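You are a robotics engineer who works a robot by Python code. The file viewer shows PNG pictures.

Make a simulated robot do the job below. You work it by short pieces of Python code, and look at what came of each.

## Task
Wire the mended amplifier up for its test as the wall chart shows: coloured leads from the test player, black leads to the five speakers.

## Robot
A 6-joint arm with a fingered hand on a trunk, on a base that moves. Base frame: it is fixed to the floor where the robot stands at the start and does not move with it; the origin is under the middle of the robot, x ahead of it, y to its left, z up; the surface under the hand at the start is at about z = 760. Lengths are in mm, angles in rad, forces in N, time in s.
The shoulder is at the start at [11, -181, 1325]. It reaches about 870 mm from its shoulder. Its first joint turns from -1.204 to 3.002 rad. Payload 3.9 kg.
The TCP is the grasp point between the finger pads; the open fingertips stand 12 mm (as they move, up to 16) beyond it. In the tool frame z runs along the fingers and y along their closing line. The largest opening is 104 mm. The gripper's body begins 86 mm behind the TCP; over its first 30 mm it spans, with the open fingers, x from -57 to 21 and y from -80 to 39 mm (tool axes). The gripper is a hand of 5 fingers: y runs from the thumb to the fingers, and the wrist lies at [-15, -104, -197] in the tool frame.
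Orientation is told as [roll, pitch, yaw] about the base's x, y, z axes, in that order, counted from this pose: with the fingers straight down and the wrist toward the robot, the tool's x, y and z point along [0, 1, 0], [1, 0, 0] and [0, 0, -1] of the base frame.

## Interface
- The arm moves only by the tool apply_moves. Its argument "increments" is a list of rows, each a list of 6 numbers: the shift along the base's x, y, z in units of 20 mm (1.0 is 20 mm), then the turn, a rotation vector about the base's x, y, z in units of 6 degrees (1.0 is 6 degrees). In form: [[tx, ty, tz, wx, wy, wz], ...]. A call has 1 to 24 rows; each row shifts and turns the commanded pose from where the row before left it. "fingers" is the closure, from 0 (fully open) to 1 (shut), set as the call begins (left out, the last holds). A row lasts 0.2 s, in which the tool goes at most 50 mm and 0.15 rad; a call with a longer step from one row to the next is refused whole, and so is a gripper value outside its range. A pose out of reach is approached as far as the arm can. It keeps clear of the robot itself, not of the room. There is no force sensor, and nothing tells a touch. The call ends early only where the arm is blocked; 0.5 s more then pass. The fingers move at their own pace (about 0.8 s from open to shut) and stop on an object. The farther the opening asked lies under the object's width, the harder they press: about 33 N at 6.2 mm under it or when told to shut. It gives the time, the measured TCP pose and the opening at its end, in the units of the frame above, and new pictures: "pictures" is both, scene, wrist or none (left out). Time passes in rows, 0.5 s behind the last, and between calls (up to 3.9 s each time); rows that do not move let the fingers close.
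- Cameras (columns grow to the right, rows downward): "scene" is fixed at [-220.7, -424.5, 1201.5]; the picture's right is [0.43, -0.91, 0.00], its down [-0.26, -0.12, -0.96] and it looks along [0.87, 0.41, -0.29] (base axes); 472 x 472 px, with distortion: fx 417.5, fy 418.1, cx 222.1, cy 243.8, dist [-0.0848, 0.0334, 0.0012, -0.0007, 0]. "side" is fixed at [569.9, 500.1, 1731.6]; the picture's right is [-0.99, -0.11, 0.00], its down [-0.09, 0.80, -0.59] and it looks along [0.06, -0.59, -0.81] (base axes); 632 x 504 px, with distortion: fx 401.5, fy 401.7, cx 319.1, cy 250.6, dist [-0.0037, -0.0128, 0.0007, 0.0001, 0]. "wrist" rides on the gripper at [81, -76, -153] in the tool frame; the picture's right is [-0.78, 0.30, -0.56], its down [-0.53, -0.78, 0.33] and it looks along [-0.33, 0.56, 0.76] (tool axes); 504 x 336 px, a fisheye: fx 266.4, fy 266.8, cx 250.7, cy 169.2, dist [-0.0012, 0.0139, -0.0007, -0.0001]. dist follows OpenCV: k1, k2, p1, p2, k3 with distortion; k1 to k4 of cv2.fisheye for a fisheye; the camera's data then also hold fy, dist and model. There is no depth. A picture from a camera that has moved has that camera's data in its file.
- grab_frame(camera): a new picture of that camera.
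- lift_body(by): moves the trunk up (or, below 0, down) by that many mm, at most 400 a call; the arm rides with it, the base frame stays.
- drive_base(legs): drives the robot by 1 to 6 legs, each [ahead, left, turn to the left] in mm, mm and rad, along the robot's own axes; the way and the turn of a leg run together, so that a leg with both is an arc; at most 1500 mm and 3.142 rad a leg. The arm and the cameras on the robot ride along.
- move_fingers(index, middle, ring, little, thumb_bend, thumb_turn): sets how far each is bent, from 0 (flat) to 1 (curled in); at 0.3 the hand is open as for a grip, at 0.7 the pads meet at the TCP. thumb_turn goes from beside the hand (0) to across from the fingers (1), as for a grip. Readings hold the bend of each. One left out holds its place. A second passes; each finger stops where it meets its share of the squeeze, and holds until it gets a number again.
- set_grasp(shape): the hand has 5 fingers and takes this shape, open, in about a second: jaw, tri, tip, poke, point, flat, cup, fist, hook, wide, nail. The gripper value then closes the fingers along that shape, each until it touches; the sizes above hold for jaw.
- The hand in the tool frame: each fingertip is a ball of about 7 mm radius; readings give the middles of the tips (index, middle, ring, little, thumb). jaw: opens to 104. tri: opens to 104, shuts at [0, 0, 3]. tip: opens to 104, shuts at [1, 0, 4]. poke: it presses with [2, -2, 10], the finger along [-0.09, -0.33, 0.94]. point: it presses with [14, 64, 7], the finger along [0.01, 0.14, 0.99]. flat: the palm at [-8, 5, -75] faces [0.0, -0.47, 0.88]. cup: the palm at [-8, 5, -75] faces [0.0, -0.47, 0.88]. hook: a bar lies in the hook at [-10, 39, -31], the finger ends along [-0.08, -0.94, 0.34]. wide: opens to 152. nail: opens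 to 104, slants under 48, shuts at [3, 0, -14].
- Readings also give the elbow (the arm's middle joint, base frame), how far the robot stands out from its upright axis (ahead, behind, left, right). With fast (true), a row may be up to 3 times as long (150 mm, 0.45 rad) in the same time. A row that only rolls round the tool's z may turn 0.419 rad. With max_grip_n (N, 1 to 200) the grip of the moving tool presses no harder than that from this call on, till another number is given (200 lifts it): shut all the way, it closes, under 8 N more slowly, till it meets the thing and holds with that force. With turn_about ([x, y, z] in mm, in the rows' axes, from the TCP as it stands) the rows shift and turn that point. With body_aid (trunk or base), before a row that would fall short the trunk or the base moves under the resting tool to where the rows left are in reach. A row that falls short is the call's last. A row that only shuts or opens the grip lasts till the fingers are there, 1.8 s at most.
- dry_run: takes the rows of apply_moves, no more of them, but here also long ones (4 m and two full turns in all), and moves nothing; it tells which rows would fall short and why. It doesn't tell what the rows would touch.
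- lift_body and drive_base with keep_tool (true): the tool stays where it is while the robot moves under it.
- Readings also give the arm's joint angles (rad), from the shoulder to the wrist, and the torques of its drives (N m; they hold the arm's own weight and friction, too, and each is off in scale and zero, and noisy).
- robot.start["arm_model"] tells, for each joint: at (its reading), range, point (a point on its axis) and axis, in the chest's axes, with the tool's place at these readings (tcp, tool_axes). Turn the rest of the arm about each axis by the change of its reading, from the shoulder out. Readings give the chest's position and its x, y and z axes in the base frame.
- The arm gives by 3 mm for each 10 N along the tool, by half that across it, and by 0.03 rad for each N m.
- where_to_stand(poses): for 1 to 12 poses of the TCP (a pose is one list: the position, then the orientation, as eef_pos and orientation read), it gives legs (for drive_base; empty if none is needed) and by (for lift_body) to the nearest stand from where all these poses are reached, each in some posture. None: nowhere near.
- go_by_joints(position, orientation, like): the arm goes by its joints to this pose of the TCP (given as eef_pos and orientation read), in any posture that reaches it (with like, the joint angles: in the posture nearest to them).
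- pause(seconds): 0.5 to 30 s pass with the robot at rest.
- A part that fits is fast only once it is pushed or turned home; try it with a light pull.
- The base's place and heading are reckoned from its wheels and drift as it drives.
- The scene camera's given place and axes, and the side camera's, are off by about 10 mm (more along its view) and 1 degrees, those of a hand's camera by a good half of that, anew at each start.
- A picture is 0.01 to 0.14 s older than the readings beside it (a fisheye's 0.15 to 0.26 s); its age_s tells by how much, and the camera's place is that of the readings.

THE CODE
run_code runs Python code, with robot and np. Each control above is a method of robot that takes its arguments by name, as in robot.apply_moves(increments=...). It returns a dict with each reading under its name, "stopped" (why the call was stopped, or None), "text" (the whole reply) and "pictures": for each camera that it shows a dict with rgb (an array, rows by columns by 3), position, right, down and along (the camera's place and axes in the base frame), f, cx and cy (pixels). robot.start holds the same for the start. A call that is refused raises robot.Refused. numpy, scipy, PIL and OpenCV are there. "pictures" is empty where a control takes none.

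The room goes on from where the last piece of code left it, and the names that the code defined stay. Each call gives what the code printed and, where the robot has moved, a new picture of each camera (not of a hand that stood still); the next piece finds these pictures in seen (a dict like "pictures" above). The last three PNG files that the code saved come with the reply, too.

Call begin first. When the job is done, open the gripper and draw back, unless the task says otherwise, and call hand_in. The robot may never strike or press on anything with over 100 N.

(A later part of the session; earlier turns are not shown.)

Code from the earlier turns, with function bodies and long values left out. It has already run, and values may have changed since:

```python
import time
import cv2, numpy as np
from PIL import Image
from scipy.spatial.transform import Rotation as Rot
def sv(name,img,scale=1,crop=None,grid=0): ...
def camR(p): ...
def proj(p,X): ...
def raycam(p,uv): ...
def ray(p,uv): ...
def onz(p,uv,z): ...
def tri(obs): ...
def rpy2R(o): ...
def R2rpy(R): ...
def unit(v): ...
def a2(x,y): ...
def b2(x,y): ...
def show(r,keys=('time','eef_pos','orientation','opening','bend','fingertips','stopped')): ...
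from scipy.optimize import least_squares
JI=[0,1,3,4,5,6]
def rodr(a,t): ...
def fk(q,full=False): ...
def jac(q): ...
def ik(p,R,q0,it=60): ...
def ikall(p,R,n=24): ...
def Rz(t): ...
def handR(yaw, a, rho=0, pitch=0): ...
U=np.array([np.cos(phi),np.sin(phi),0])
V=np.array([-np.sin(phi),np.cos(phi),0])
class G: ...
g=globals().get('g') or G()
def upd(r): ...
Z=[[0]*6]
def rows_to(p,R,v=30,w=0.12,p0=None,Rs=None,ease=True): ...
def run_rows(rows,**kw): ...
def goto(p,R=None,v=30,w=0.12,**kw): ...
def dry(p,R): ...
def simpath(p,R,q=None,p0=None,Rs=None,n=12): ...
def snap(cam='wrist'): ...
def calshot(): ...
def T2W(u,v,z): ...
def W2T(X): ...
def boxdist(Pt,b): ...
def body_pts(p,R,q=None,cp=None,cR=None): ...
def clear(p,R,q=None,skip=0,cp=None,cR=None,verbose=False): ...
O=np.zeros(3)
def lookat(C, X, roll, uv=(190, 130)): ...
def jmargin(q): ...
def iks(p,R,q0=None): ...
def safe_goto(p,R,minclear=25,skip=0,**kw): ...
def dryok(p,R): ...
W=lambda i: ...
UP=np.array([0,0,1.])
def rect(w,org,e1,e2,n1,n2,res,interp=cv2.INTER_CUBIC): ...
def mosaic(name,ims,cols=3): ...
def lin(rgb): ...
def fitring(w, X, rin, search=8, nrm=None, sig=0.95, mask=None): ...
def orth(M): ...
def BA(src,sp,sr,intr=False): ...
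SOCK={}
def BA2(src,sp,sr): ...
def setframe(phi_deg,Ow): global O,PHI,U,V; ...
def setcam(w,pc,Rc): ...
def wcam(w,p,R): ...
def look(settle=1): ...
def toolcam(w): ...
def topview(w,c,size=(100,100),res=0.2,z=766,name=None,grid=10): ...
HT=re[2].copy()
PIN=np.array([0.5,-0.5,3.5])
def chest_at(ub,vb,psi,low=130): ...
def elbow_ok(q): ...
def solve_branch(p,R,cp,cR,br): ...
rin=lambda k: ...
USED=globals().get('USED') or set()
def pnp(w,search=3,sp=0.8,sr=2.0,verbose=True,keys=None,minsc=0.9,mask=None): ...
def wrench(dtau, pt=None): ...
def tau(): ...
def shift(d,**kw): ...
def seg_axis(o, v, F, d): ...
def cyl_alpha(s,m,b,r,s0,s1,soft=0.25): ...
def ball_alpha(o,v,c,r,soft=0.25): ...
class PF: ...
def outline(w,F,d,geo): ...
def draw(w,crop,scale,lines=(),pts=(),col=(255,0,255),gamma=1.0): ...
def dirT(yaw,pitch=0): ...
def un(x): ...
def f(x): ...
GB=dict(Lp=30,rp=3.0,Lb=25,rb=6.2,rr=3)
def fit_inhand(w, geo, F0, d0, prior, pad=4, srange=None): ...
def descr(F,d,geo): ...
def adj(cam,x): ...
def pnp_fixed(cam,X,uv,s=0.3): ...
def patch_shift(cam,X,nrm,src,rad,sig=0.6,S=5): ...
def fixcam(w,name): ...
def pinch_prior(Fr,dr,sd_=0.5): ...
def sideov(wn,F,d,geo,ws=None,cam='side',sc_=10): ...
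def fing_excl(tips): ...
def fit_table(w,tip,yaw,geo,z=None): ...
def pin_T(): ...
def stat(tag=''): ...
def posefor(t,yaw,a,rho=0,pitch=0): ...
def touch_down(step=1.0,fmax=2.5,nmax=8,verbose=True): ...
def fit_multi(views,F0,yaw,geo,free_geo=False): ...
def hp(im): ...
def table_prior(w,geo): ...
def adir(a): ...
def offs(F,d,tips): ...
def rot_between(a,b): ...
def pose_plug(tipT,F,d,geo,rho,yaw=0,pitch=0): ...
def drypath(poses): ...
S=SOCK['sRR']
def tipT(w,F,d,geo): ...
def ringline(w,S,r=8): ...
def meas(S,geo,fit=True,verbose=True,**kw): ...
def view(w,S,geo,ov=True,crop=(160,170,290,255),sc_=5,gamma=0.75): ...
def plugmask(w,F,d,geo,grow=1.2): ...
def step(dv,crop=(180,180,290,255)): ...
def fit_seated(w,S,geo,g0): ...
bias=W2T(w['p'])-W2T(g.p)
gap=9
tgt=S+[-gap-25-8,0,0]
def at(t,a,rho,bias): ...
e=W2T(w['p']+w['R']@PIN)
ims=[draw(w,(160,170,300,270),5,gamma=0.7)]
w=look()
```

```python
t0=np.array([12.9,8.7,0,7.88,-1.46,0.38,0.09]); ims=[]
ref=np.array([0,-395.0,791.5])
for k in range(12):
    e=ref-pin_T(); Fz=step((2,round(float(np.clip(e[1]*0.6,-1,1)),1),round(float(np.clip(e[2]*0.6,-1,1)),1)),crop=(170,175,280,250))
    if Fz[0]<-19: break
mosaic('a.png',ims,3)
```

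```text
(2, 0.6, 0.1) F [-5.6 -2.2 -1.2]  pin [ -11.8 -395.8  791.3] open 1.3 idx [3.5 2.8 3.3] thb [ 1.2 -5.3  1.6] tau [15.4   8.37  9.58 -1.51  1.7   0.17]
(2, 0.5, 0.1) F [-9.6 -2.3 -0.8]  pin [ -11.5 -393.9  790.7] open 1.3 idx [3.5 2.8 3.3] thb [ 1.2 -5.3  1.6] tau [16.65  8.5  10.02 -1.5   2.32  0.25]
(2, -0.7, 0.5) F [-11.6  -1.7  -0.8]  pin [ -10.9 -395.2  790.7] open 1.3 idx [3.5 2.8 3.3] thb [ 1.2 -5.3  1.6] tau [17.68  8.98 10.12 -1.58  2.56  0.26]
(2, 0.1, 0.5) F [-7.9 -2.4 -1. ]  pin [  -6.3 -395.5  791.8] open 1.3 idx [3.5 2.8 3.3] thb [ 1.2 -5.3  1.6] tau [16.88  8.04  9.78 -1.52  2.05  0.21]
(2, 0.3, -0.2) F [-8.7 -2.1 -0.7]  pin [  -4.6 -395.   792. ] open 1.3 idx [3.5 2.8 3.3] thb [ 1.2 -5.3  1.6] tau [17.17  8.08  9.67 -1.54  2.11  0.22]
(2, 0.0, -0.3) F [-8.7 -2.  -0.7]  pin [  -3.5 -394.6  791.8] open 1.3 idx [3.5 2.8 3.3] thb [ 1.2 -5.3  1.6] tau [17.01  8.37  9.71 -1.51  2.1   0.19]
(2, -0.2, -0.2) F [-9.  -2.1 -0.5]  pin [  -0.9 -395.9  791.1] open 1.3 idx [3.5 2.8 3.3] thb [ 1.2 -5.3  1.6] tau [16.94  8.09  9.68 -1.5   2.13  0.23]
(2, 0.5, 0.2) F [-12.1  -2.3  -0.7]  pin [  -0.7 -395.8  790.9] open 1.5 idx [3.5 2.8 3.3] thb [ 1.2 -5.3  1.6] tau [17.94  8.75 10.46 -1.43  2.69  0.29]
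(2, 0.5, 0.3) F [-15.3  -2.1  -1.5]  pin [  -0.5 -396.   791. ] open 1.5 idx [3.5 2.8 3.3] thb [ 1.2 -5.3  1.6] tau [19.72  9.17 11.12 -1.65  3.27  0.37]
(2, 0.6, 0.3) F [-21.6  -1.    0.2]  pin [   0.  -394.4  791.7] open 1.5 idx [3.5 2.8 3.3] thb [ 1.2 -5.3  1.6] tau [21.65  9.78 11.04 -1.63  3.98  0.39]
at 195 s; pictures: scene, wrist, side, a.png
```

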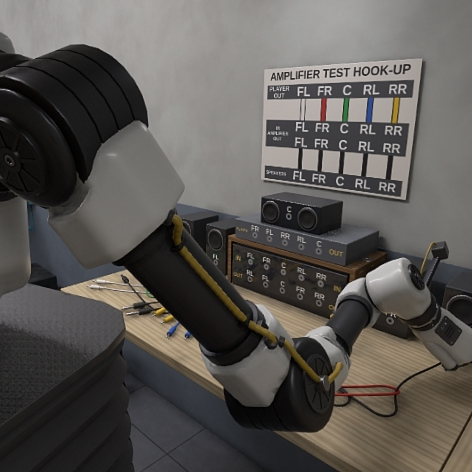

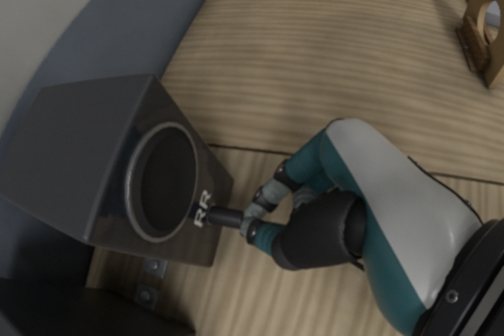

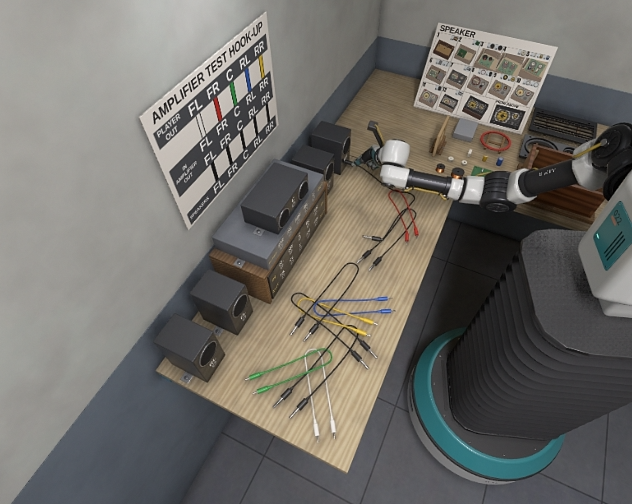

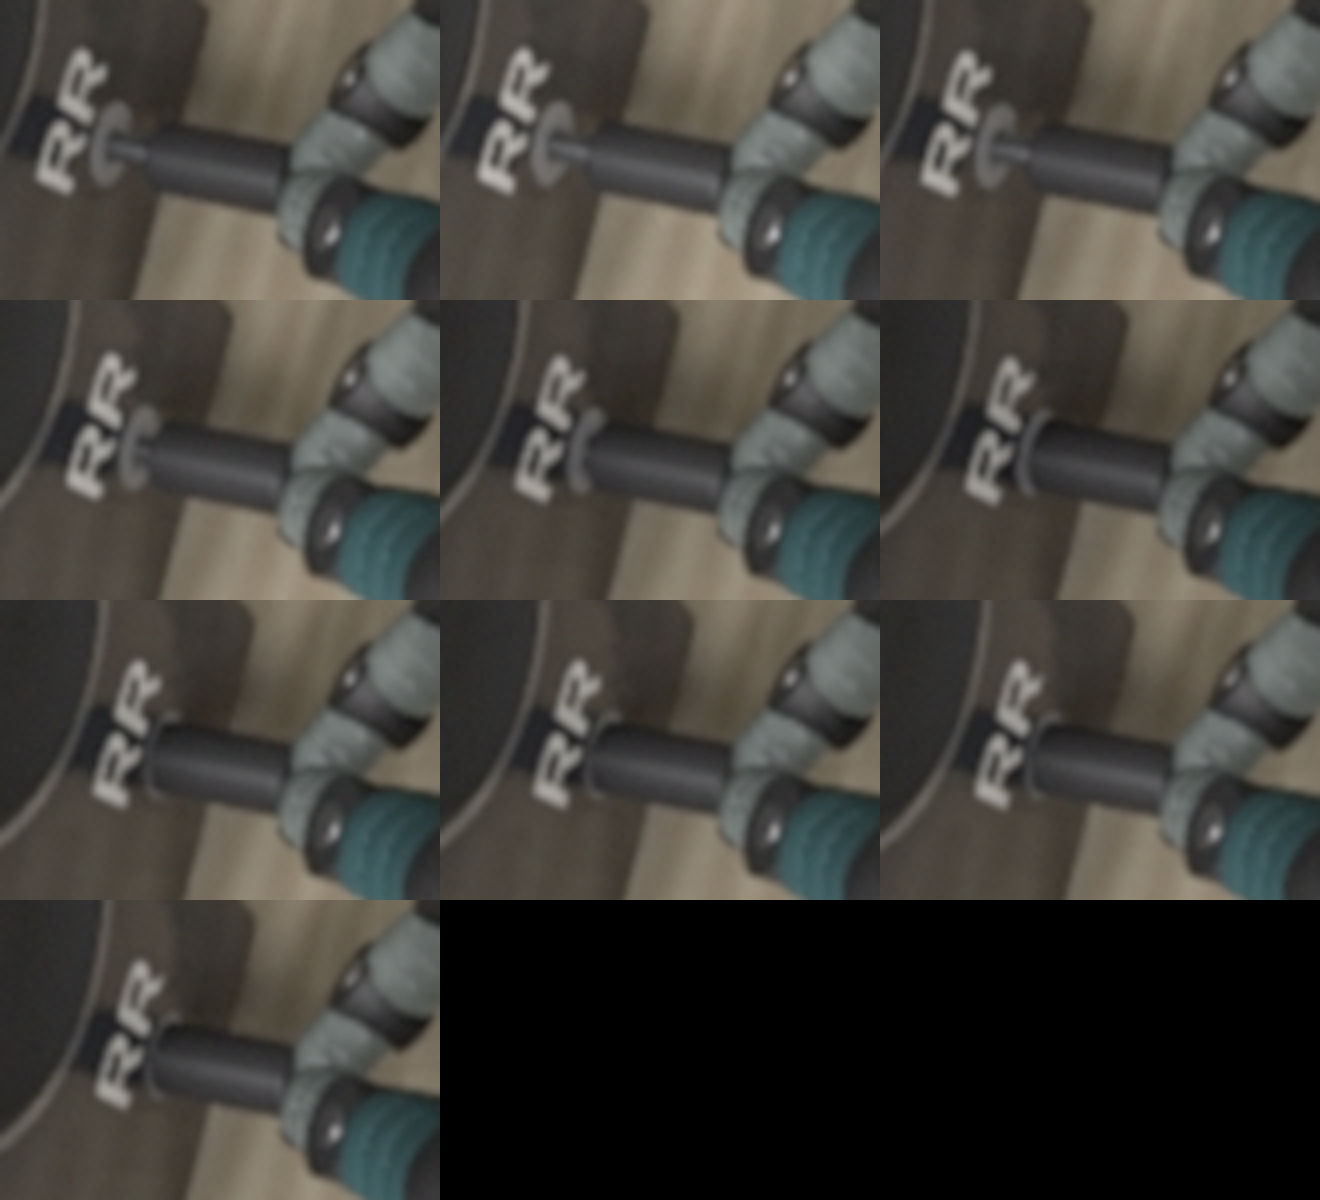

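```python
ims=[]
for dv in ((-5,-1,-0.5),(-4,-0.5,-0.5),(-2,0,0),(-2,0,0),(-1.5,0,0)):
    Fz=step(dv,crop=(170,175,280,250))
    if Fz[0]>2: break
upd(robot.apply_moves(increments=Z*3,fingers=0.78)); stat()
shift((-6,0,16),n=2); shift((-10,8,10),n=2)
w=pnp(look(),minsc=0.3); print(fit_seated(w,S,GB,0))
mosaic('a.png',ims,3)
Image.fromarray(draw(w,(130,160,300,280),6,outline(w,T2W(*S),U,GB)[:3],gamma=0.7)).save('b.png')
USED.add('sRR')
```

```text
(-5, -1, -0.5) F [-11.3  -3.5   0. ]  pin [  -0.4 -394.   791.6] open 1.5 idx [3.5 2.8 3.3] thb [ 1.2 -5.3  1.6] tau [18.14  6.96  9.94 -1.36  2.61  0.2 ]
(-4, -0.5, -0.5) F [-3.9 -3.7 -0.7]  pin [  -1.6 -393.5  792.3] open 1.5 idx [3.5 2.8 3.3] thb [ 1.4 -4.   2.6] tau [15.75  6.56  9.2  -1.33  1.52  0.06]
(-2, 0, 0) F [ 0.8 -3.  -1.9]  pin [  -2.  -393.3  792.4] open 1.1 idx [3.5 2.8 3.3] thb [ 1.4 -4.   2.6] tau [13.79  7.55  9.15 -1.38  0.82  0.04]
(-2, 0, 0) F [ 3.4 -2.5 -1.9]  pin [  -1.9 -393.9  791.4] open 1.0 idx [2.9 4.8 2.2] thb [ 1.8 -4.2  2.7] tau [12.84  7.64  8.69 -1.39  0.34  0.01]
 pin [  -3.3 -393.3  791.5] open 24.1 idx [ 0.5 19.8  3.7] thb [ -0.3 -20.    2.9] tau [12.9   8.53  7.79 -1.47  0.41  0.1 ]
pnp: no rings
(np.float64(-1.5804972529128385), np.float64(1.8662660901724415), np.float64(0.9432557960501669))
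at 202 s; pictures: scene, wrist, side, a.png, b.png
```

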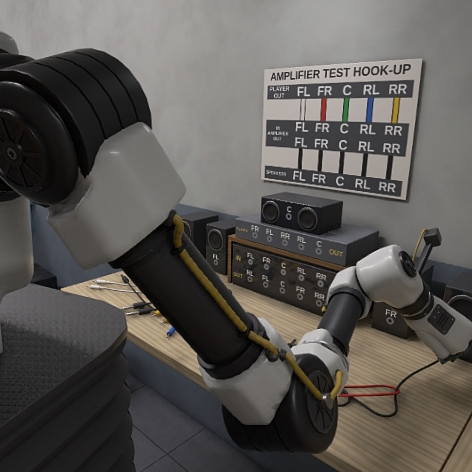

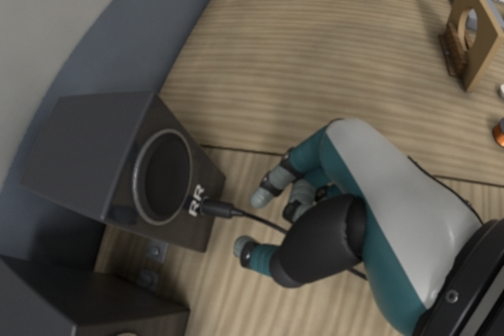

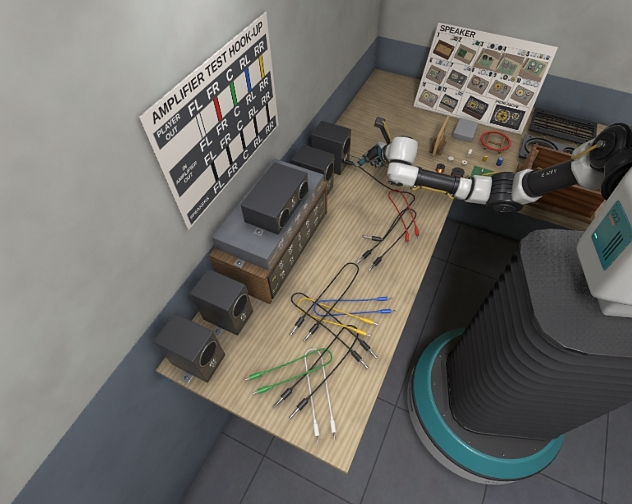

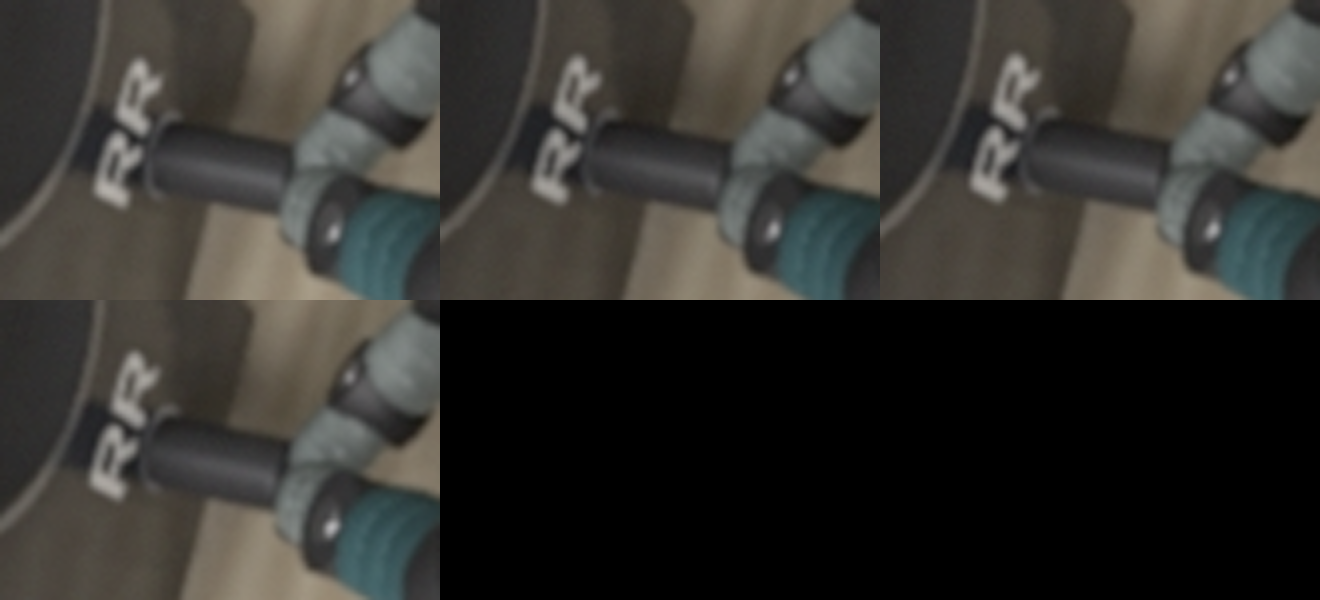

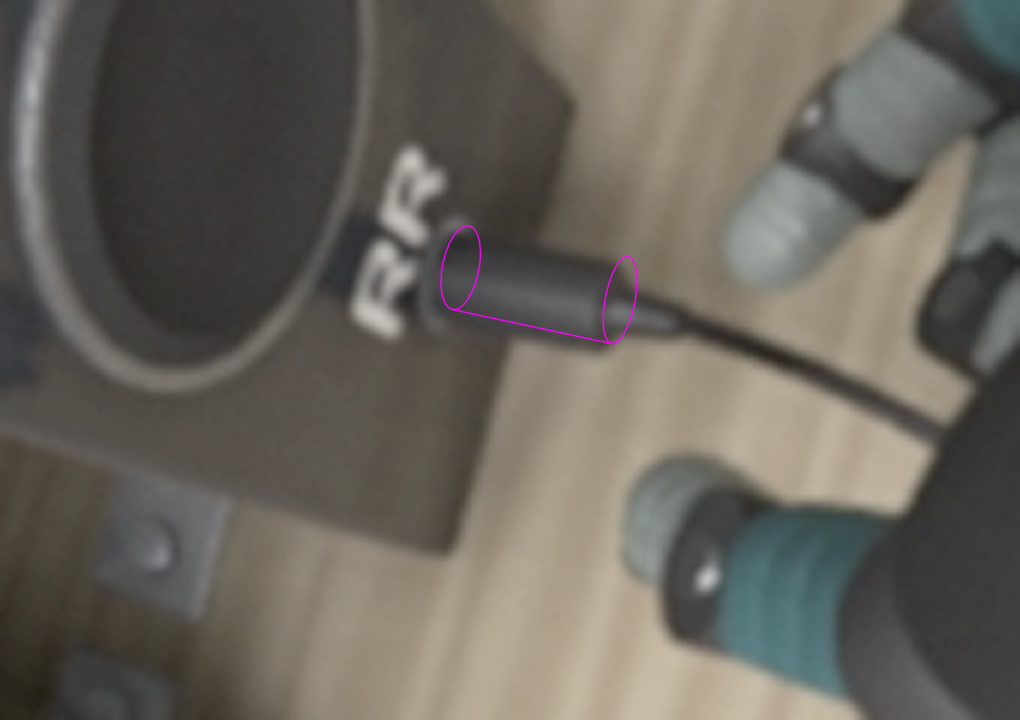

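```python
def overview(name='a.png',c=(-150,0),size=(960,440),res=0.65,cam='side'):
    ws=fixcam(snap(cam),cam); return topview(ws,c,size,res,z=764,name=name,grid=50)
goto(*posefor((-90,-370,900),0,45,15),v=20)
r=safe_goto(*posefor((-215,-150,900),60,40,0),v=25)
w=pnp(look()); overview()
topview(w,(-200,-150),(360,260),0.3,name='b.png',grid=20);
```

```text
pnp ['iFL', 'iFR', 'iC', 'iRL', 'iRR', 'oRL', 'oFL', 'oC', 'oFR', 'oRR', 'pFR', 'pFL', 'pRR', 'pRL', 'pC', 'sC', 'sFR'] rms 0.05 max 0.13 d(uvz) [-0.34 -0.23 -0.12] rot [ 2.7 -1.8 -1.5] sd [0.16 0.15 0.21]
at 208 s; pictures: scene, wrist, side, a.png, b.png
```

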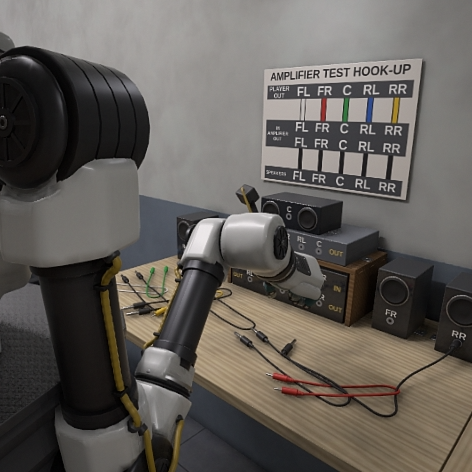

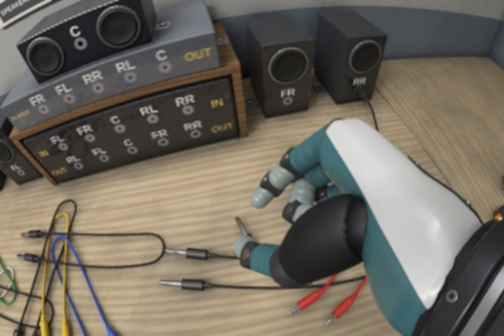

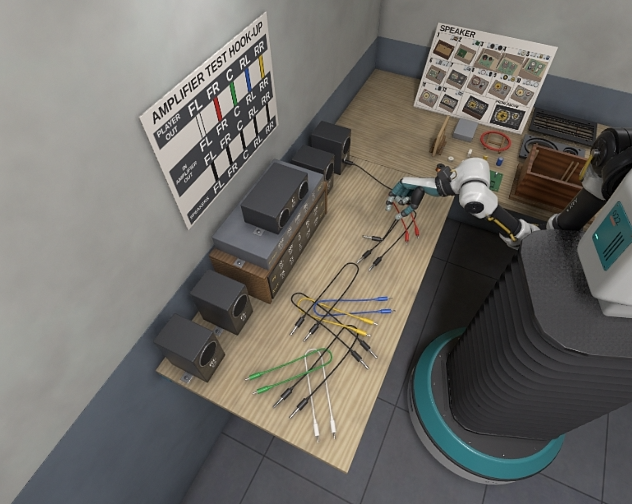

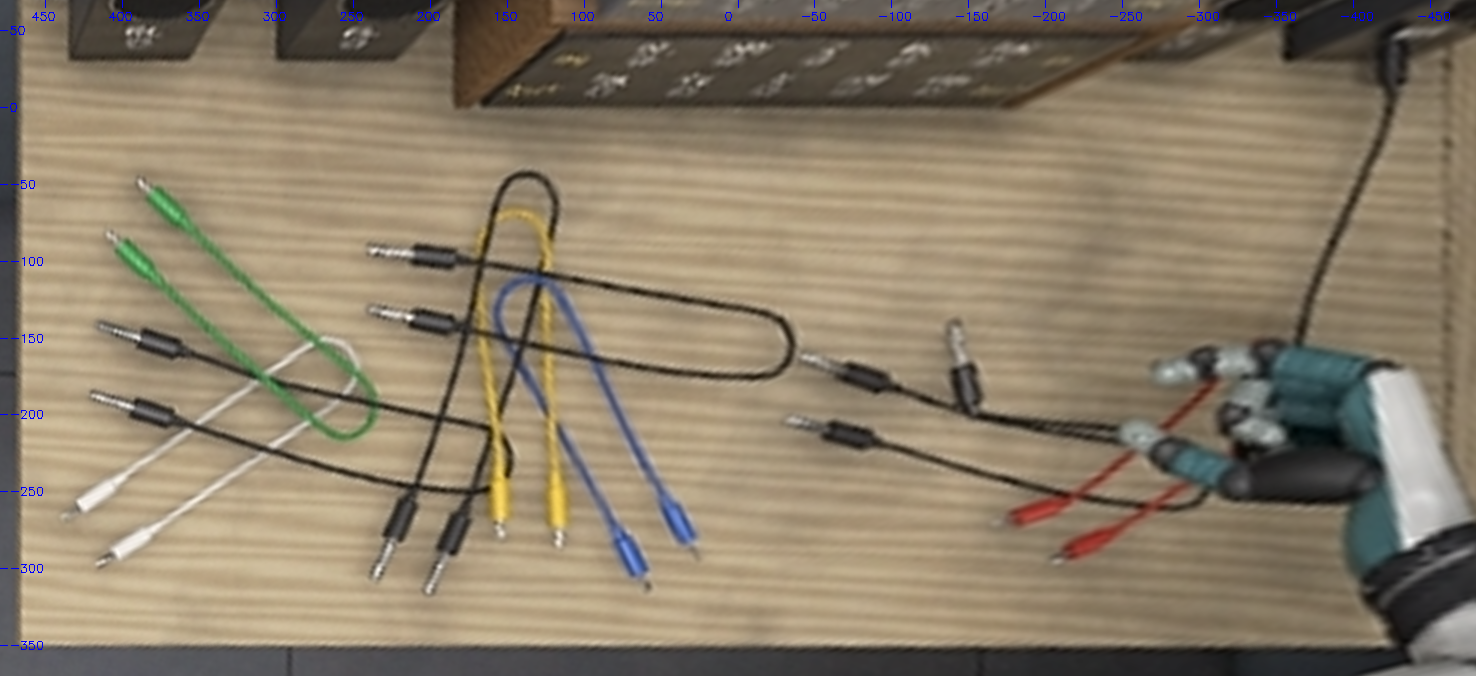

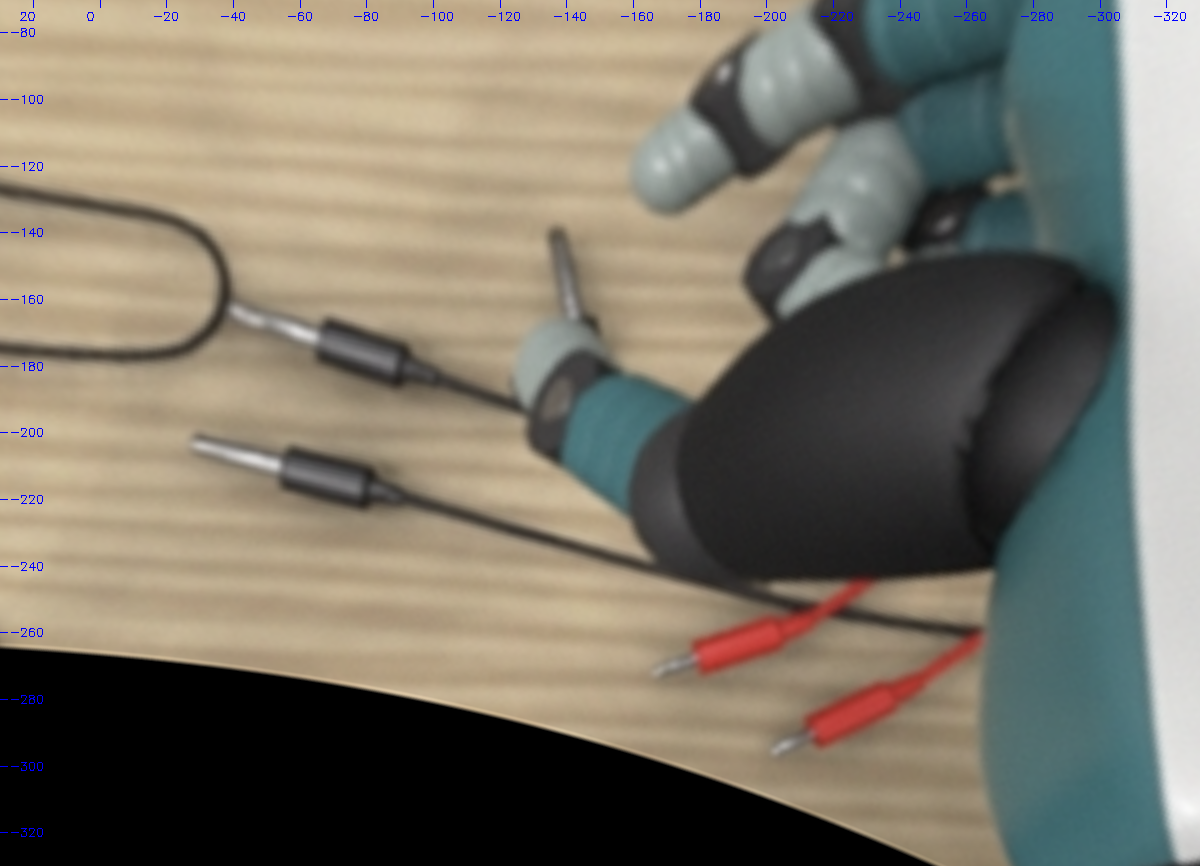

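```python
lib10 = r'''
ZT=760.4
def uv_(yaw): return np.array([np.cos(np.radians(yaw)),np.sin(np.radians(yaw)),0])
def adir(a): return np.array([np.cos(np.radians(a)),0,np.sin(np.radians(a))])
def grip(f,n=3,N=None):
    kw={} if N is None else dict(max_grip_n=N)
    return upd(robot.apply_moves(increments=Z*n,fingers=f,**kw))
def fcrop(w,Fw,half=(60,42)):
    c=proj(w,Fw)[0]; c=np.clip(c,half,np.array([504,336])-half); c=np.round(c).astype(int); return (c[0]-half[0],c[1]-half[1],c[0]+half[0],c[1]+half[1])
def hover(tip,yaw,geo,a=40,op=0.79,z=800):
    c=np.array([tip[0],tip[1],0])-(geo['Lp']+geo['Lb']/2)*uv_(yaw); h=c-14*uv_(yaw)+16*uv_(yaw+90)
    if safe_goto(*posefor((h[0],h[1],max(z+50,min(pin_T()[2],900))),yaw,a),v=25,minclear=8,fingers=op) is None: return None
    goto(*posefor((h[0],h[1],z),yaw,a),v=15)
    w=look(); return w
def refit(w,tip,yaw,geo,show=True):
    FT,yw=fit_table(w,tip,yaw,geo,z=ZT+geo['rb']); g.FT,g.yw=FT,yw
    t=FT+geo['Lp']*uv_(yw); print('plug tip',t[:2].round(1),'yaw',round(yw,1),'moved',(t[:2]-np.array(tip)).round(1),round(yw-yaw,1))
    g.im=draw(w,fcrop(w,T2W(*FT)),4,outline(w,T2W(*FT),dirT(yw),geo)); return t[:2],yw
def grasp(geo,a=40,N=10,back=None,lift=(10,20,30),fz=2.5):
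    back=geo['Lb']/2 if back is None else back
    FT,yw=g.FT,g.yw; c=FT-back*uv_(yw); ims=[g.im]
    goto(*posefor((c[0],c[1],788),yw,a),v=10); goto(*posefor((c[0],c[1],775),yw,a),v=6)
    w=look(); tip,yw2=refit(w,(FT+geo['Lp']*uv_(yw))[:2],yw,geo); ims.append(g.im)
    if np.linalg.norm(g.FT-FT)>4: print('fit jumped'); mosaic('a.png',ims); return False
    c=g.FT-back*uv_(yw2); p,R=posefor((c[0],c[1],772),yw2,a); goto(p,R,v=6); t0=tau()
    Fz=touch_down(fmax=fz,verbose=False); print('touch z',pin_T()[2].round(1),Fz.round(1))
    grip(geo['pre'],3,N); shift((0,0,-1)); grip(1.0,4,N); stat('shut')
    wb=look(0); a0=adir(a); wp=pnp(wb,verbose=False)
    if wp['nr']>=3: wb=wp
    g.FA,g.dA,s=fit_inhand(wb,geo,PIN+a0*back+3*np.array([-a0[2],0,a0[0]]),a0,table_prior(wb,geo)); g.F,g.d=g.FA.copy(),g.dA.copy()
    print('table',descr(g.F,g.d,geo),offs(g.F,g.d,wb['tips'])); ims.append(draw(wb,(180,178,300,262),4,outline(toolcam(wb),g.F,g.d,geo)))
    for dz in lift:
        shift((0,0,dz),n=3); w=look()
        g.F,g.d,s=fit_inhand(w,geo,g.F,g.d,pinch_prior(g.FA,g.dA,0.3)); print('lift ',descr(g.F,g.d,geo),'open',g.r['opening'])
        ims.append(draw(w,(180,178,300,262),4,outline(toolcam(w),g.F,g.d,geo)))
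    mosaic('a.png',ims); return True
def table_prior(w,geo):
    def pr(F,d): return np.array([((w['p']+w['R']@F)[2]-O[2]-ZT-geo['rb'])/0.1,(w['R']@d)[2]/0.005])
    return pr
def pinch_prior(Fr,dr,sd_=0.5):
    s0=(Fr-PIN)@dr; C0=Fr-s0*dr; v=unit(C0-HT)
    def pr(F,d): return np.array([((F-s0*d)-C0)@v/sd_,(d-dr)@v/0.25])
    return pr
'''
open('lib10.py','w').write(lib10); exec(lib10)
GB['pre']=0.85
w=hover((-139,-137),11,GB); refit(w,(-139,-137),11,GB)
Image.fromarray(g.im).save('a.png'); topview(w,(-170,-145),(140,120),0.2,name='b.png');
```

```text
unsafe at 0.6666666666666666 False (130.3, 'table', 0) [ 0.11 -0.4   2.11 -0.89 -1.27  1.38]
Traceback (most recent call last):
  File "code47", line 48, in <module>
    w=hover((-139,-137),11,GB); refit(w,(-139,-137),11,GB)
                                ~~~~~^^^^^^^^^^^^^^^^^^^^^
TypeError: 'NoneType' object is not subscriptable
at 208 s; pictures: none, as the robot has not moved
```

```python
def feas(poses,ub,vb,psi,low=130,br=-1):
    cp,cR=chest_at(ub,vb,psi,low); ch='#'
    for p,R in poses:
        q=solve_branch(p,R,cp,cR,br)
        if q is None: return '.'
        if not elbow_ok(q): ch='e'
        elif (q[3]<0.5 or jmargin(q)<0.12 or abs(q[5])<0.25) and ch=='#': ch='m'
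    return ch
vbs=list(range(-300,451,75)); print(vbs)
for yaw in (10,45,80,120,160,185,210):
    ps=[posefor((-200,0,769),yaw,40)]
    print('yaw %3d'%yaw,' '.join('ub%d psi%d '%(ub,psi)+''.join(feas(ps,ub,vb,psi) for vb in vbs) for ub in (-724,-820) for psi in (20,45)))
```

```text
[-300, -225, -150, -75, 0, 75, 150, 225, 300, 375, 450]
yaw  10 ub-724 psi20 .....ee###. ub-724 psi45 eeeee##.... ub-820 psi20 ...eeee#### ub-820 psi45 .##e###....
yaw  45 ub-724 psi20 ....ee###.. ub-724 psi45 eeee##..... ub-820 psi20 ...ee#####m ub-820 psi45 ##e###.....
yaw  80 ub-724 psi20 ...e####... ub-724 psi45 ee###...... ub-820 psi20 .ee######## ub-820 psi45 #####......
yaw 120 ub-724 psi20 ee########. ub-724 psi45 ####....... ub-820 psi20 m#######... ub-820 psi45 ######.m...
yaw 160 ub-724 psi20 .######m... ub-724 psi45 ########m.. ub-820 psi20 ........... ub-820 psi45 ..####.....
yaw 185 ub-724 psi20 .....m..... ub-724 psi45 .######m... ub-820 psi20 ........... ub-820 psi45 ...........
yaw 210 ub-724 psi20 ........... ub-724 psi45 ........... ub-820 psi20 ........... ub-820 psi45 ...........
at 208 s; pictures: none, as the robot has not moved
```

```python
lib11 = r'''
def TM(): return np.array([U,V,UP]).T
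def fixcam(w,name):
    pT,RT=CAMT[name]; return setcam(w,T2W(*pT),TM()@RT)
def base_T():
    b=g.r['robot x, y, heading']; t=W2T(np.array([b[0],b[1],0.])); return t[0],t[1],np.degrees(b[2])-PHI
def drive_to(ub,vb,psi,**kw):
    b=g.r['robot x, y, heading']; X=T2W(ub,vb,0); dxy=X[:2]-np.array(b[:2]); c,s=np.cos(b[2]),np.sin(b[2])
    l=[c*dxy[0]+s*dxy[1],-s*dxy[0]+c*dxy[1]]; turn=np.radians(PHI+psi)-b[2]; legs=[]
    if np.hypot(*l)>3: legs.append([float(l[0]),float(l[1]),0.0])
    if abs(turn)>0.01: legs.append([0.,0.,float(turn)])
    r=upd(robot.drive_base(legs=legs,**kw)); print('base',np.round(base_T(),1)); return r
def register(search=9,keys=None):
    for it in range(2):
        w=look(); w2=pnp(w,search=search if it==0 else 3,sp=15 if it==0 else 3,sr=15 if it==0 else 4,keys=keys)
        if w2['nr']<3: print('too few rings'); return None
        dyaw=w2['dx'][5]/1000; pt=W2T(w2['p']); pw=w['p']
        setframe(PHI-np.degrees(dyaw),O); o=pw-(pt[0]*U+pt[1]*V); setframe(PHI,(o[0],o[1],O[2]))
    print('frame',PHI,O,'base',np.round(base_T(),1)); return w2
def overview(name='a.png',c=(-150,0),size=(960,440),res=0.65,cam='side'):
    ws=fixcam(snap(cam),cam); return topview(ws,c,size,res,z=764,name=name,grid=50)
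'''
open('lib11.py','w').write(lib11); exec(lib11)
CAMT={n:(W2T(c['position']),TM().T@camR(c).T) for n,c in (('side',sideC),('scene',sceneC))}
r=drive_to(-724,30,19.7); print(r['text']); print(r['pictures']['scene']['position'])
w=register()
```

```text
base [-723.6   28.5   19.7]
time: 210.1
eef_pos: [490.1, -136.9, 901.4]
orientation: [0.699, 0.001, -0.87]
opening: 24.0
shape: tip
bend: [0.6, 0.93, 0.95, 0.96, 0.6, 1.0]
fingertips: [[0.5, 19.8, 3.7], [-8.7, -4.0, -48.0], [-24.3, -7.2, -56.3], [-35.7, -8.6, -61.6], [-0.3, -20.0, 2.9]]
joint angles: [0.002, 0.042, 0.0, 2.358, -0.108, -1.388, 1.103]
joint torques: [6.29, 1.54, 0.67, 7.45, -0.87, 0.93, 0.14]
elbow: [71.0, -94.0, 859.5]
trunk travel left (down, up): [-297.0, 160.0]
robot x, y, heading: [34.4, 99.8, -0.001]
stands out: [479.0, 316.0, 284.0, 324.0]
chest position: [26.0, 101.3, 1193.5]
chest axes: [[0.9976, 0.0006, -0.0691], [-0.0006, 1.0, 0.001], [0.0691, -0.001, 0.9976]]
[-220.7 -424.5 1201.5]
pnp ['iFL', 'iFR', 'iC', 'iRL', 'iRR', 'oRL', 'oFL', 'oC', 'oFR', 'oRR', 'pFR', 'pFL', 'pRR', 'pRL', 'pC', 'sC', 'sFR', 'sFL'] rms 0.05 max 0.13 d(uvz) [-0.43  0.27 -0.97] rot [0.3 1.1 0.7] sd [0.14 0.13 0.19]
pnp ['iFL', 'iFR', 'iC', 'iRL', 'iRR', 'oRL', 'oFL', 'oC', 'oFR', 'oRR', 'pFR', 'pFL', 'pRR', 'pRL', 'pC', 'sC', 'sFR', 'sFL'] rms 0.05 max 0.13 d(uvz) [-0.03  1.63 -0.1 ] rot [-0.4  1.2  0.1] sd [0.14 0.13 0.19]
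frame -19.77474877953873 [ 705.66 -173.45    0.13] base [-724.1   29.8   19.7]
at 211 s; pictures: scene, wrist, side
```

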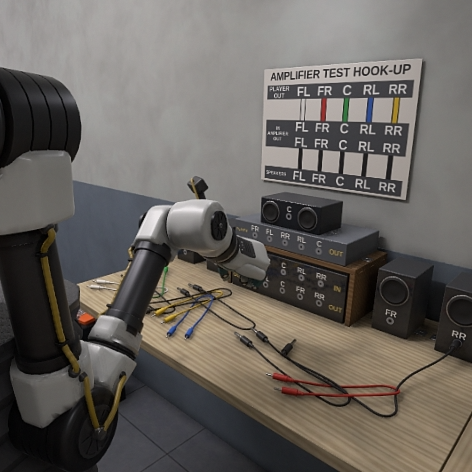

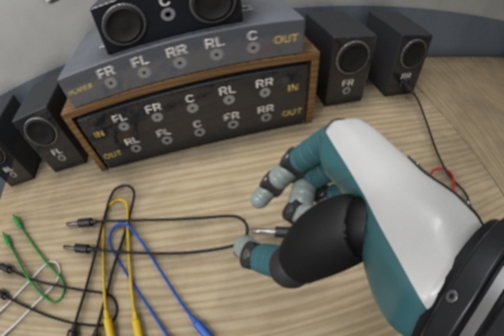

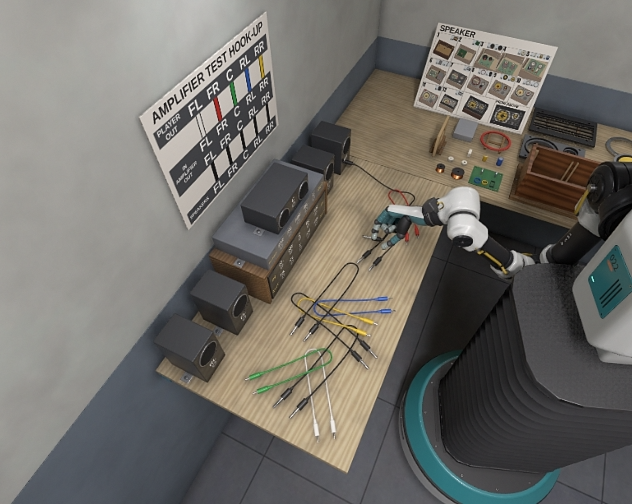

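```python
w=hover((-139,-137),11,GB); refit(w,(-139,-137),11,GB)
Image.fromarray(g.im).save('a.png'); topview(w,(-170,-145),(140,120),0.2,name='b.png');
```

```text
would fall short: row 3, 4, 5, 6, 7, 8, 9, 10, 11, 12 (row 3: the arm would meet the robot's body; short by 7.0 mm and 0.07 rad; another posture of the arm reaches the last pose; with body_aid the robot looks for a place from which the rows are in reach)
fingertips at the last pose, as now bent (base frame): [[472.0, -250.0, 898.0], [436.0, -221.0, 932.0], [419.0, -216.0, 928.0], [407.0, -213.0, 926.0], [477.0, -212.0, 899.0]]
Traceback (most recent call last):
  File "code50", line 2, in <module>
    w=hover((-139,-137),11,GB); refit(w,(-139,-137),11,GB)
                                ~~~~~^^^^^^^^^^^^^^^^^^^^^
TypeError: 'NoneType' object is not subscriptable
at 211 s; pictures: scene, wrist, side
```

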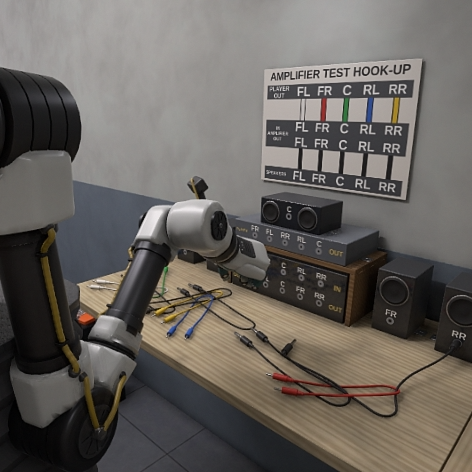

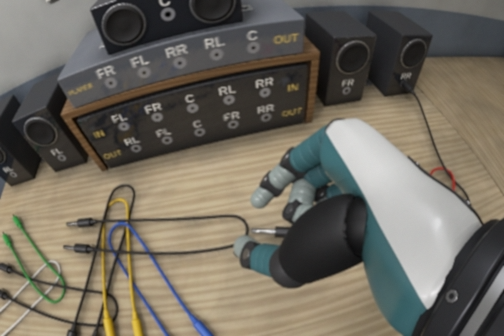

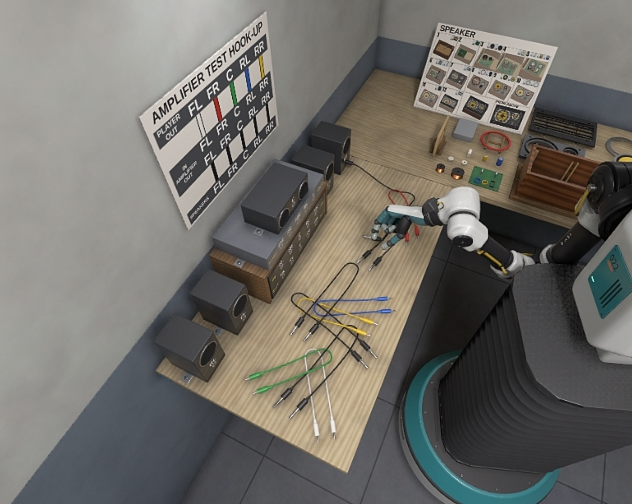

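```python
import re as _re
def dry_q(qs):
    rows=[];p0=g.p;Rs=g.R
    pf,Rf=fk(g.q); off=g.p-(g.cR@pf+g.cp)
    for q in qs:
        pf,Rf=fk(q); p=g.cR@pf+g.cp+off; R=orth(g.cR)@Rf
        rows.append([float(x) for x in np.r_[(p-p0)/20,Rot.from_matrix(R@Rs.T).as_rotvec()/np.radians(6)]]); p0,Rs=p,R
    return robot.dry_run(increments=rows)['text'].split('\n')[0]
t0=time.time()
LIM={}
for q4 in (2.2,1.5):
  for q1 in (-0.2,-0.1,0,0.1,0.2,0.3,0.4,0.5,0.65):
    qa=np.array([q1,0.3,0,q4,-0.2,-1.2,1.5]); q2s=np.linspace(0.25,-0.39,20)
    qs=[g.q+(np.r_[g.q[0],0.3,g.q[2:]]-g.q)]+[np.r_[g.q[0],0.3,g.q[2:]]*(1-s)+qa*s for s in (0.33,0.66,1)]+[np.r_[q1,x,qa[2:]] for x in q2s]
    t=dry_q(qs); m=_re.search(r'\(row (\d+): ([^;]*)',t)
    if m: k=int(m.group(1))-5; print(q4,q1,'limit q2',round(q2s[k],2) if k>=0 else ('early',k),m.group(2),fk(np.r_[q1,q2s[max(k,0)],qa[2:]],True)[2][2].round())
    else: print(q4,q1,t[:40])
print(time.time()-t0)
```

```text
2.2 -0.2 limit q2 -0.02 the arm would meet the robot's body [   3. -171. -328.]
2.2 -0.1 limit q2 -0.02 the arm would meet the robot's body [  37. -171. -330.]
2.2 0 limit q2 -0.02 the arm would meet the robot's body [  70. -171. -329.]
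2.2 0.1 limit q2 -0.09 the arm would meet the robot's body [ 103. -149. -323.]
2.2 0.2 limit q2 -0.09 the arm would meet the robot's body [ 135. -149. -315.]
2.2 0.3 limit q2 -0.19 the arm would meet the robot's body [ 165. -115. -300.]
2.2 0.4 limit q2 -0.22 the arm would meet the robot's body [ 193. -104. -284.]
2.2 0.5 limit q2 -0.26 the arm would meet the robot's body [ 220.  -94. -265.]
2.2 0.65 limit q2 -0.29 the arm would meet the robot's body [ 256.  -83. -233.]
1.5 -0.2 limit q2 0.05 the arm would meet the robot's body [   4. -193. -328.]
1.5 -0.1 limit q2 -0.02 the arm would meet the robot's body [  37. -171. -330.]
1.5 0 limit q2 -0.02 the arm would meet the robot's body [  70. -171. -329.]
1.5 0.1 limit q2 -0.09 the arm would meet the robot's body [ 103. -149. -323.]
1.5 0.2 limit q2 -0.09 the arm would meet the robot's body [ 135. -149. -315.]
1.5 0.3 limit q2 -0.19 the arm would meet the robot's body [ 165. -115. -300.]
1.5 0.4 limit q2 -0.22 the arm would meet the robot's body [ 193. -104. -284.]
1.5 0.5 limit q2 -0.26 the arm would meet the robot's body [ 220.  -94. -265.]
1.5 0.65 limit q2 -0.29 the arm would meet the robot's body [ 256.  -83. -233.]
6.781678676605225
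at 211 s; pictures: scene, wrist, side
```

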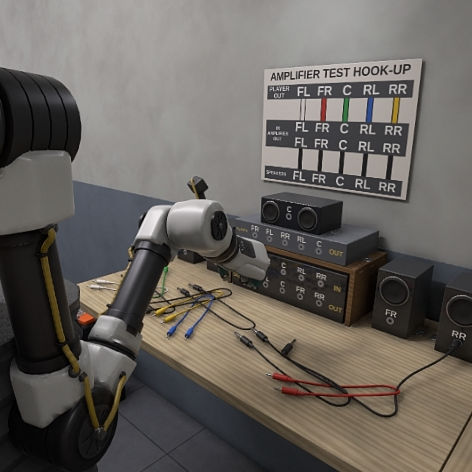

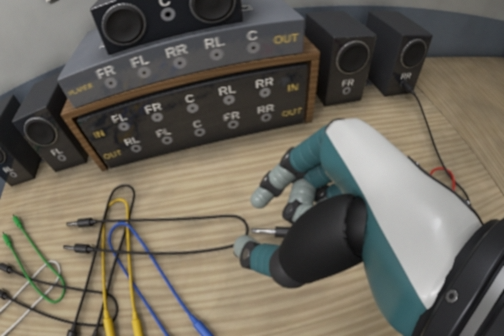

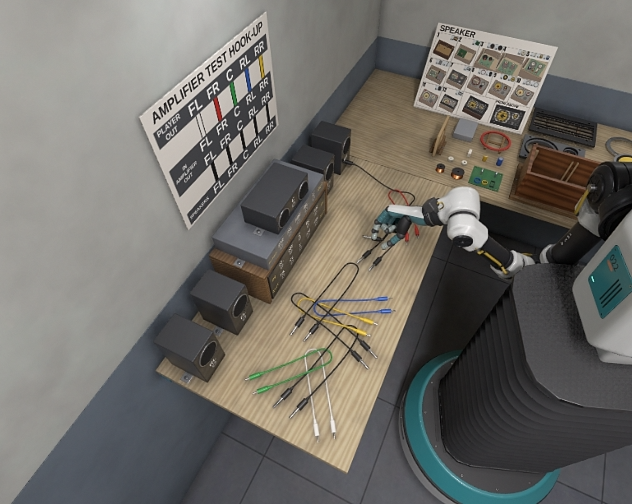

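```python
lib12 = r'''
def emargin(q): return float(q[1]-np.interp(q[0],[-0.4,-0.2,-0.1,0,0.1,0.2,0.3,0.4,0.5,0.65,1.0],[0.15,0.06,0.0,-0.01,-0.05,-0.08,-0.16,-0.21,-0.25,-0.28,-0.3]))
def elbow_ok(q): return emargin(q)>0.06
def qscore(q): return min(emargin(q)-0.03,(q[3]-0.45)*0.5,(jmargin(q)-0.03),abs(q[5])-0.25)
def chest_at(ub,vb,psi,low=130):
    H=Rz(np.radians(PHI+psi)); s=low/130
    return T2W(ub,vb,0)+H@np.array([-27+19*s,-1,1325-132*s]),H@Rot.from_rotvec([0,0.003+0.066*s,0]).as_matrix()
FKOFF=np.array([0,4.,2.5])
def solve_branch(p,R,cp,cR,br=-1,q0=None):
    c=([] if q0 is None else [q0])+[np.array([0.4,0.3,0,1.6,0.0,-1.2,q7]) for q7 in (1.6,0.3,-1.2,2.5,-2.4)]
    for q0 in c:
        q,ok=ik(cR.T@(p-cp)+FKOFF,cR.T@R,q0,35)
        if ok and np.sign(q[5])==br and abs(q[4])<2.2: return q
    return None
def stand_score(poses,ub,vb,psi,low=130):
    cp,cR=chest_at(ub,vb,psi,low); s=9;q=None
    for p,R in poses:
        q=solve_branch(p,R,cp,cR,q0=q)
        if q is None: return -9
        s=min(s,qscore(q))
        if s<-0.15: break
    return s
def stand_map(poses,ubs=(-724,-800),psis=(10,20,35),vbs=None,low=130):
    vbs=list(vbs if vbs is not None else range(-100,451,50)); print('vb',vbs)
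    for ub in ubs:
        for psi in psis: print(ub,'%3d'%psi,' '.join(('%3d'%(100*s) if s>-0.15 else '  .') for s in [stand_score(poses,ub,vb,psi,low) for vb in vbs]))
def here(poses):
    out=[];q=g.q
    for p,R in poses:
        q=solve_branch(p,R,g.cp,g.cR,q0=q); out.append(None if q is None else round(qscore(q),2))
    return out
def jgoto(p,R,v=25,w=0.12,minclear=15,skip=0,**kw):
    q1=solve_branch(p,R,g.cp,g.cR,q0=g.q)
    if q1 is None or qscore(q1)<-0.02: print('jgoto: no good posture',None if q1 is None else (q1[JI],qscore(q1))); return None
    q0=g.q.copy(); cR=orth(g.cR)
    def W(q): pf,Rf=fk(q); return cR@pf+g.cp,cR@Rf
    (pa,Ra),(pb,Rb)=W(q0),W(q1); ea=Rot.from_matrix(g.R@Ra.T).as_rotvec(); eb=Rot.from_matrix(R@Rb.T).as_rotvec()
    def pose(s):
        pp,RR=W(q0+(q1-q0)*s); return pp+(g.p-pa)*(1-s)+(p-pb)*s,Rot.from_rotvec(ea*(1-s)+eb*s).as_matrix()@RR
    ss=np.linspace(0,1,41); Ps=[pose(s) for s in ss]
    c0=min(clear(g.p,g.R,q0,skip)[0],clear(p,R,q1,skip)[0])
    for s,(pp,RR) in zip(ss[::2],Ps[::2]):
        c=clear(pp,RR,q0+(q1-q0)*s,skip)
        if c[0]<min(minclear,c0-2) or c[0]<0: print('jgoto: too close',s,c); return None
    L=np.r_[0,np.cumsum([max(np.linalg.norm(b[0]-a[0])/v,Rot.from_matrix(b[1]@a[1].T).magnitude()/w) for a,b in zip(Ps,Ps[1:])])]
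    n=max(1,int(np.ceil(L[-1]))); wt=np.r_[0.4,np.ones(n),0.4] if n>=3 else np.ones(n); st=np.interp(np.cumsum(wt)/wt.sum()*L[-1],L,ss)
    rows=[];p0,Rs=g.p,g.R
    for s in st:
        pp,RR=pose(s); rows.append(list(np.r_[(pp-p0)/20,Rot.from_matrix(RR@Rs.T).as_rotvec()/np.radians(6)])); p0,Rs=pp,RR
    r=run_rows(rows,**kw); e=np.linalg.norm(g.p-p)
    if e>5: print('jgoto err',g.p-p,[l for l in r['text'].split('\n') if 'reach' in l or 'block' in l]); return None
    return r
def hoverposes(tip,yaw,geo,a=40):
    c=np.array([tip[0],tip[1],0])-(geo['Lp']+geo['Lb']/2)*uv_(yaw); h=c-14*uv_(yaw)+16*uv_(yaw+90)
    return [posefor((h[0],h[1],840),yaw,a),posefor((h[0],h[1],800),yaw,a),posefor((c[0],c[1],768),yaw,a),posefor((c[0],c[1],830),yaw,a)]
def sockposes(k,rho,a=40):
    S=SOCK[k]; return [posefor(S+[-100,0,20],0,a,rho),posefor(S+[-45,0,0],0,a+5,rho),posefor(S+[-15,0,0],0,a,rho)]
def hover(tip,yaw,geo,a=40,op=0.79):
    ps=hoverposes(tip,yaw,geo,a)
    if jgoto(*ps[0],fingers=op) is None: raise RuntimeError('no hover')
    goto(*ps[1],v=15); return look()
'''
open('lib12.py','w').write(lib12); exec(lib12)
ps=hoverposes((-139,-137),11,GB)+sockposes('oRR',10)
print(here(ps)); stand_map(ps,vbs=range(-50,251,50))
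ps2=ps+hoverposes((-163,-38),73,GB)+hoverposes((-203,-28),78,GB)+sockposes('oFR',10)+sockposes('sFR',15)
print(here(ps2)); stand_map(ps2,vbs=range(-50,251,50))
```

```text
[-0.1, -0.1, -0.02, -0.01, 0.12, 0.2, 0.27]
vb [-50, 0, 50, 100, 150, 200, 250]
-724  10   .   .   .  -5  12  32  30
-724  20   .   .  -2  15  33  35   .
-724  35  -5   7  24   .   .   .   .
-800  10   .   . -14  -5  -2  -4 -14
-800  20  -9  -1  11  14  16  15  12
-800  35  14  26  30  28   .   .   .
[-0.1, -0.1, -0.02, -0.01, 0.12, 0.2, 0.27, 0.3, 0.39, 0.36, 0.37, 0.22, 0.31, 0.33, 0.28, 0.02, 0.12, 0.19, 0.55, np.float64(0.44), np.float64(0.34)]
vb [-50, 0, 50, 100, 150, 200, 250]
-724  10   .   .   .  -5  10 -12   .
-724  20   .   .  -2   .   .   .   .
-724  35  -5   .   .   .   .   .   .
-800  10   .   .   .   .   .   .   .
-800  20   .  -4  -3   .   .   .   .
-800  35  13   .   .   .   .   .   .
at 211 s; pictures: none, as the robot has not moved
```

```python
drive_to(-724,30,35); w=register()
print(here(ps))
w=hover((-139,-137),11,GB); refit(w,(-139,-137),11,GB)
Image.fromarray(g.im).save('a.png'); topview(w,(-170,-145),(140,120),0.25,name='b.png');
```

```text
base [-722.1   32.9   35.3]
pnp ['iFL', 'iFR', 'iC', 'iRL', 'iRR', 'oRL', 'oFL', 'oRR', 'pFR', 'pFL', 'pRR', 'pRL', 'pC', 'sFL'] rms 0.04 max 0.11 d(uvz) [ 2.17 -0.56  1.55] rot [3.1 1.6 0.2] sd [0.15 0.16 0.24]
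pnp ['iFL', 'iFR', 'iC', 'iRL', 'iRR', 'oRL', 'oFL', 'oRR', 'pFR', 'pFL', 'pRR', 'pRL', 'pC', 'sFL'] rms 0.04 max 0.1 d(uvz) [0.15 0.02 1.43] rot [0.3 3.1 2.7] sd [0.15 0.16 0.23]
frame -19.944717998094454 [ 703.18 -172.66    0.13] base [-719.6   30.9   35.4]
[0.24, 0.18, 0.22, 0.33, 0.3, 0.4, 0.49]
plug tip [-136.1 -138. ] yaw 12.0 moved [ 2.9 -1. ] 1.0
at 218 s; pictures: scene, wrist, side, a.png, b.png
```

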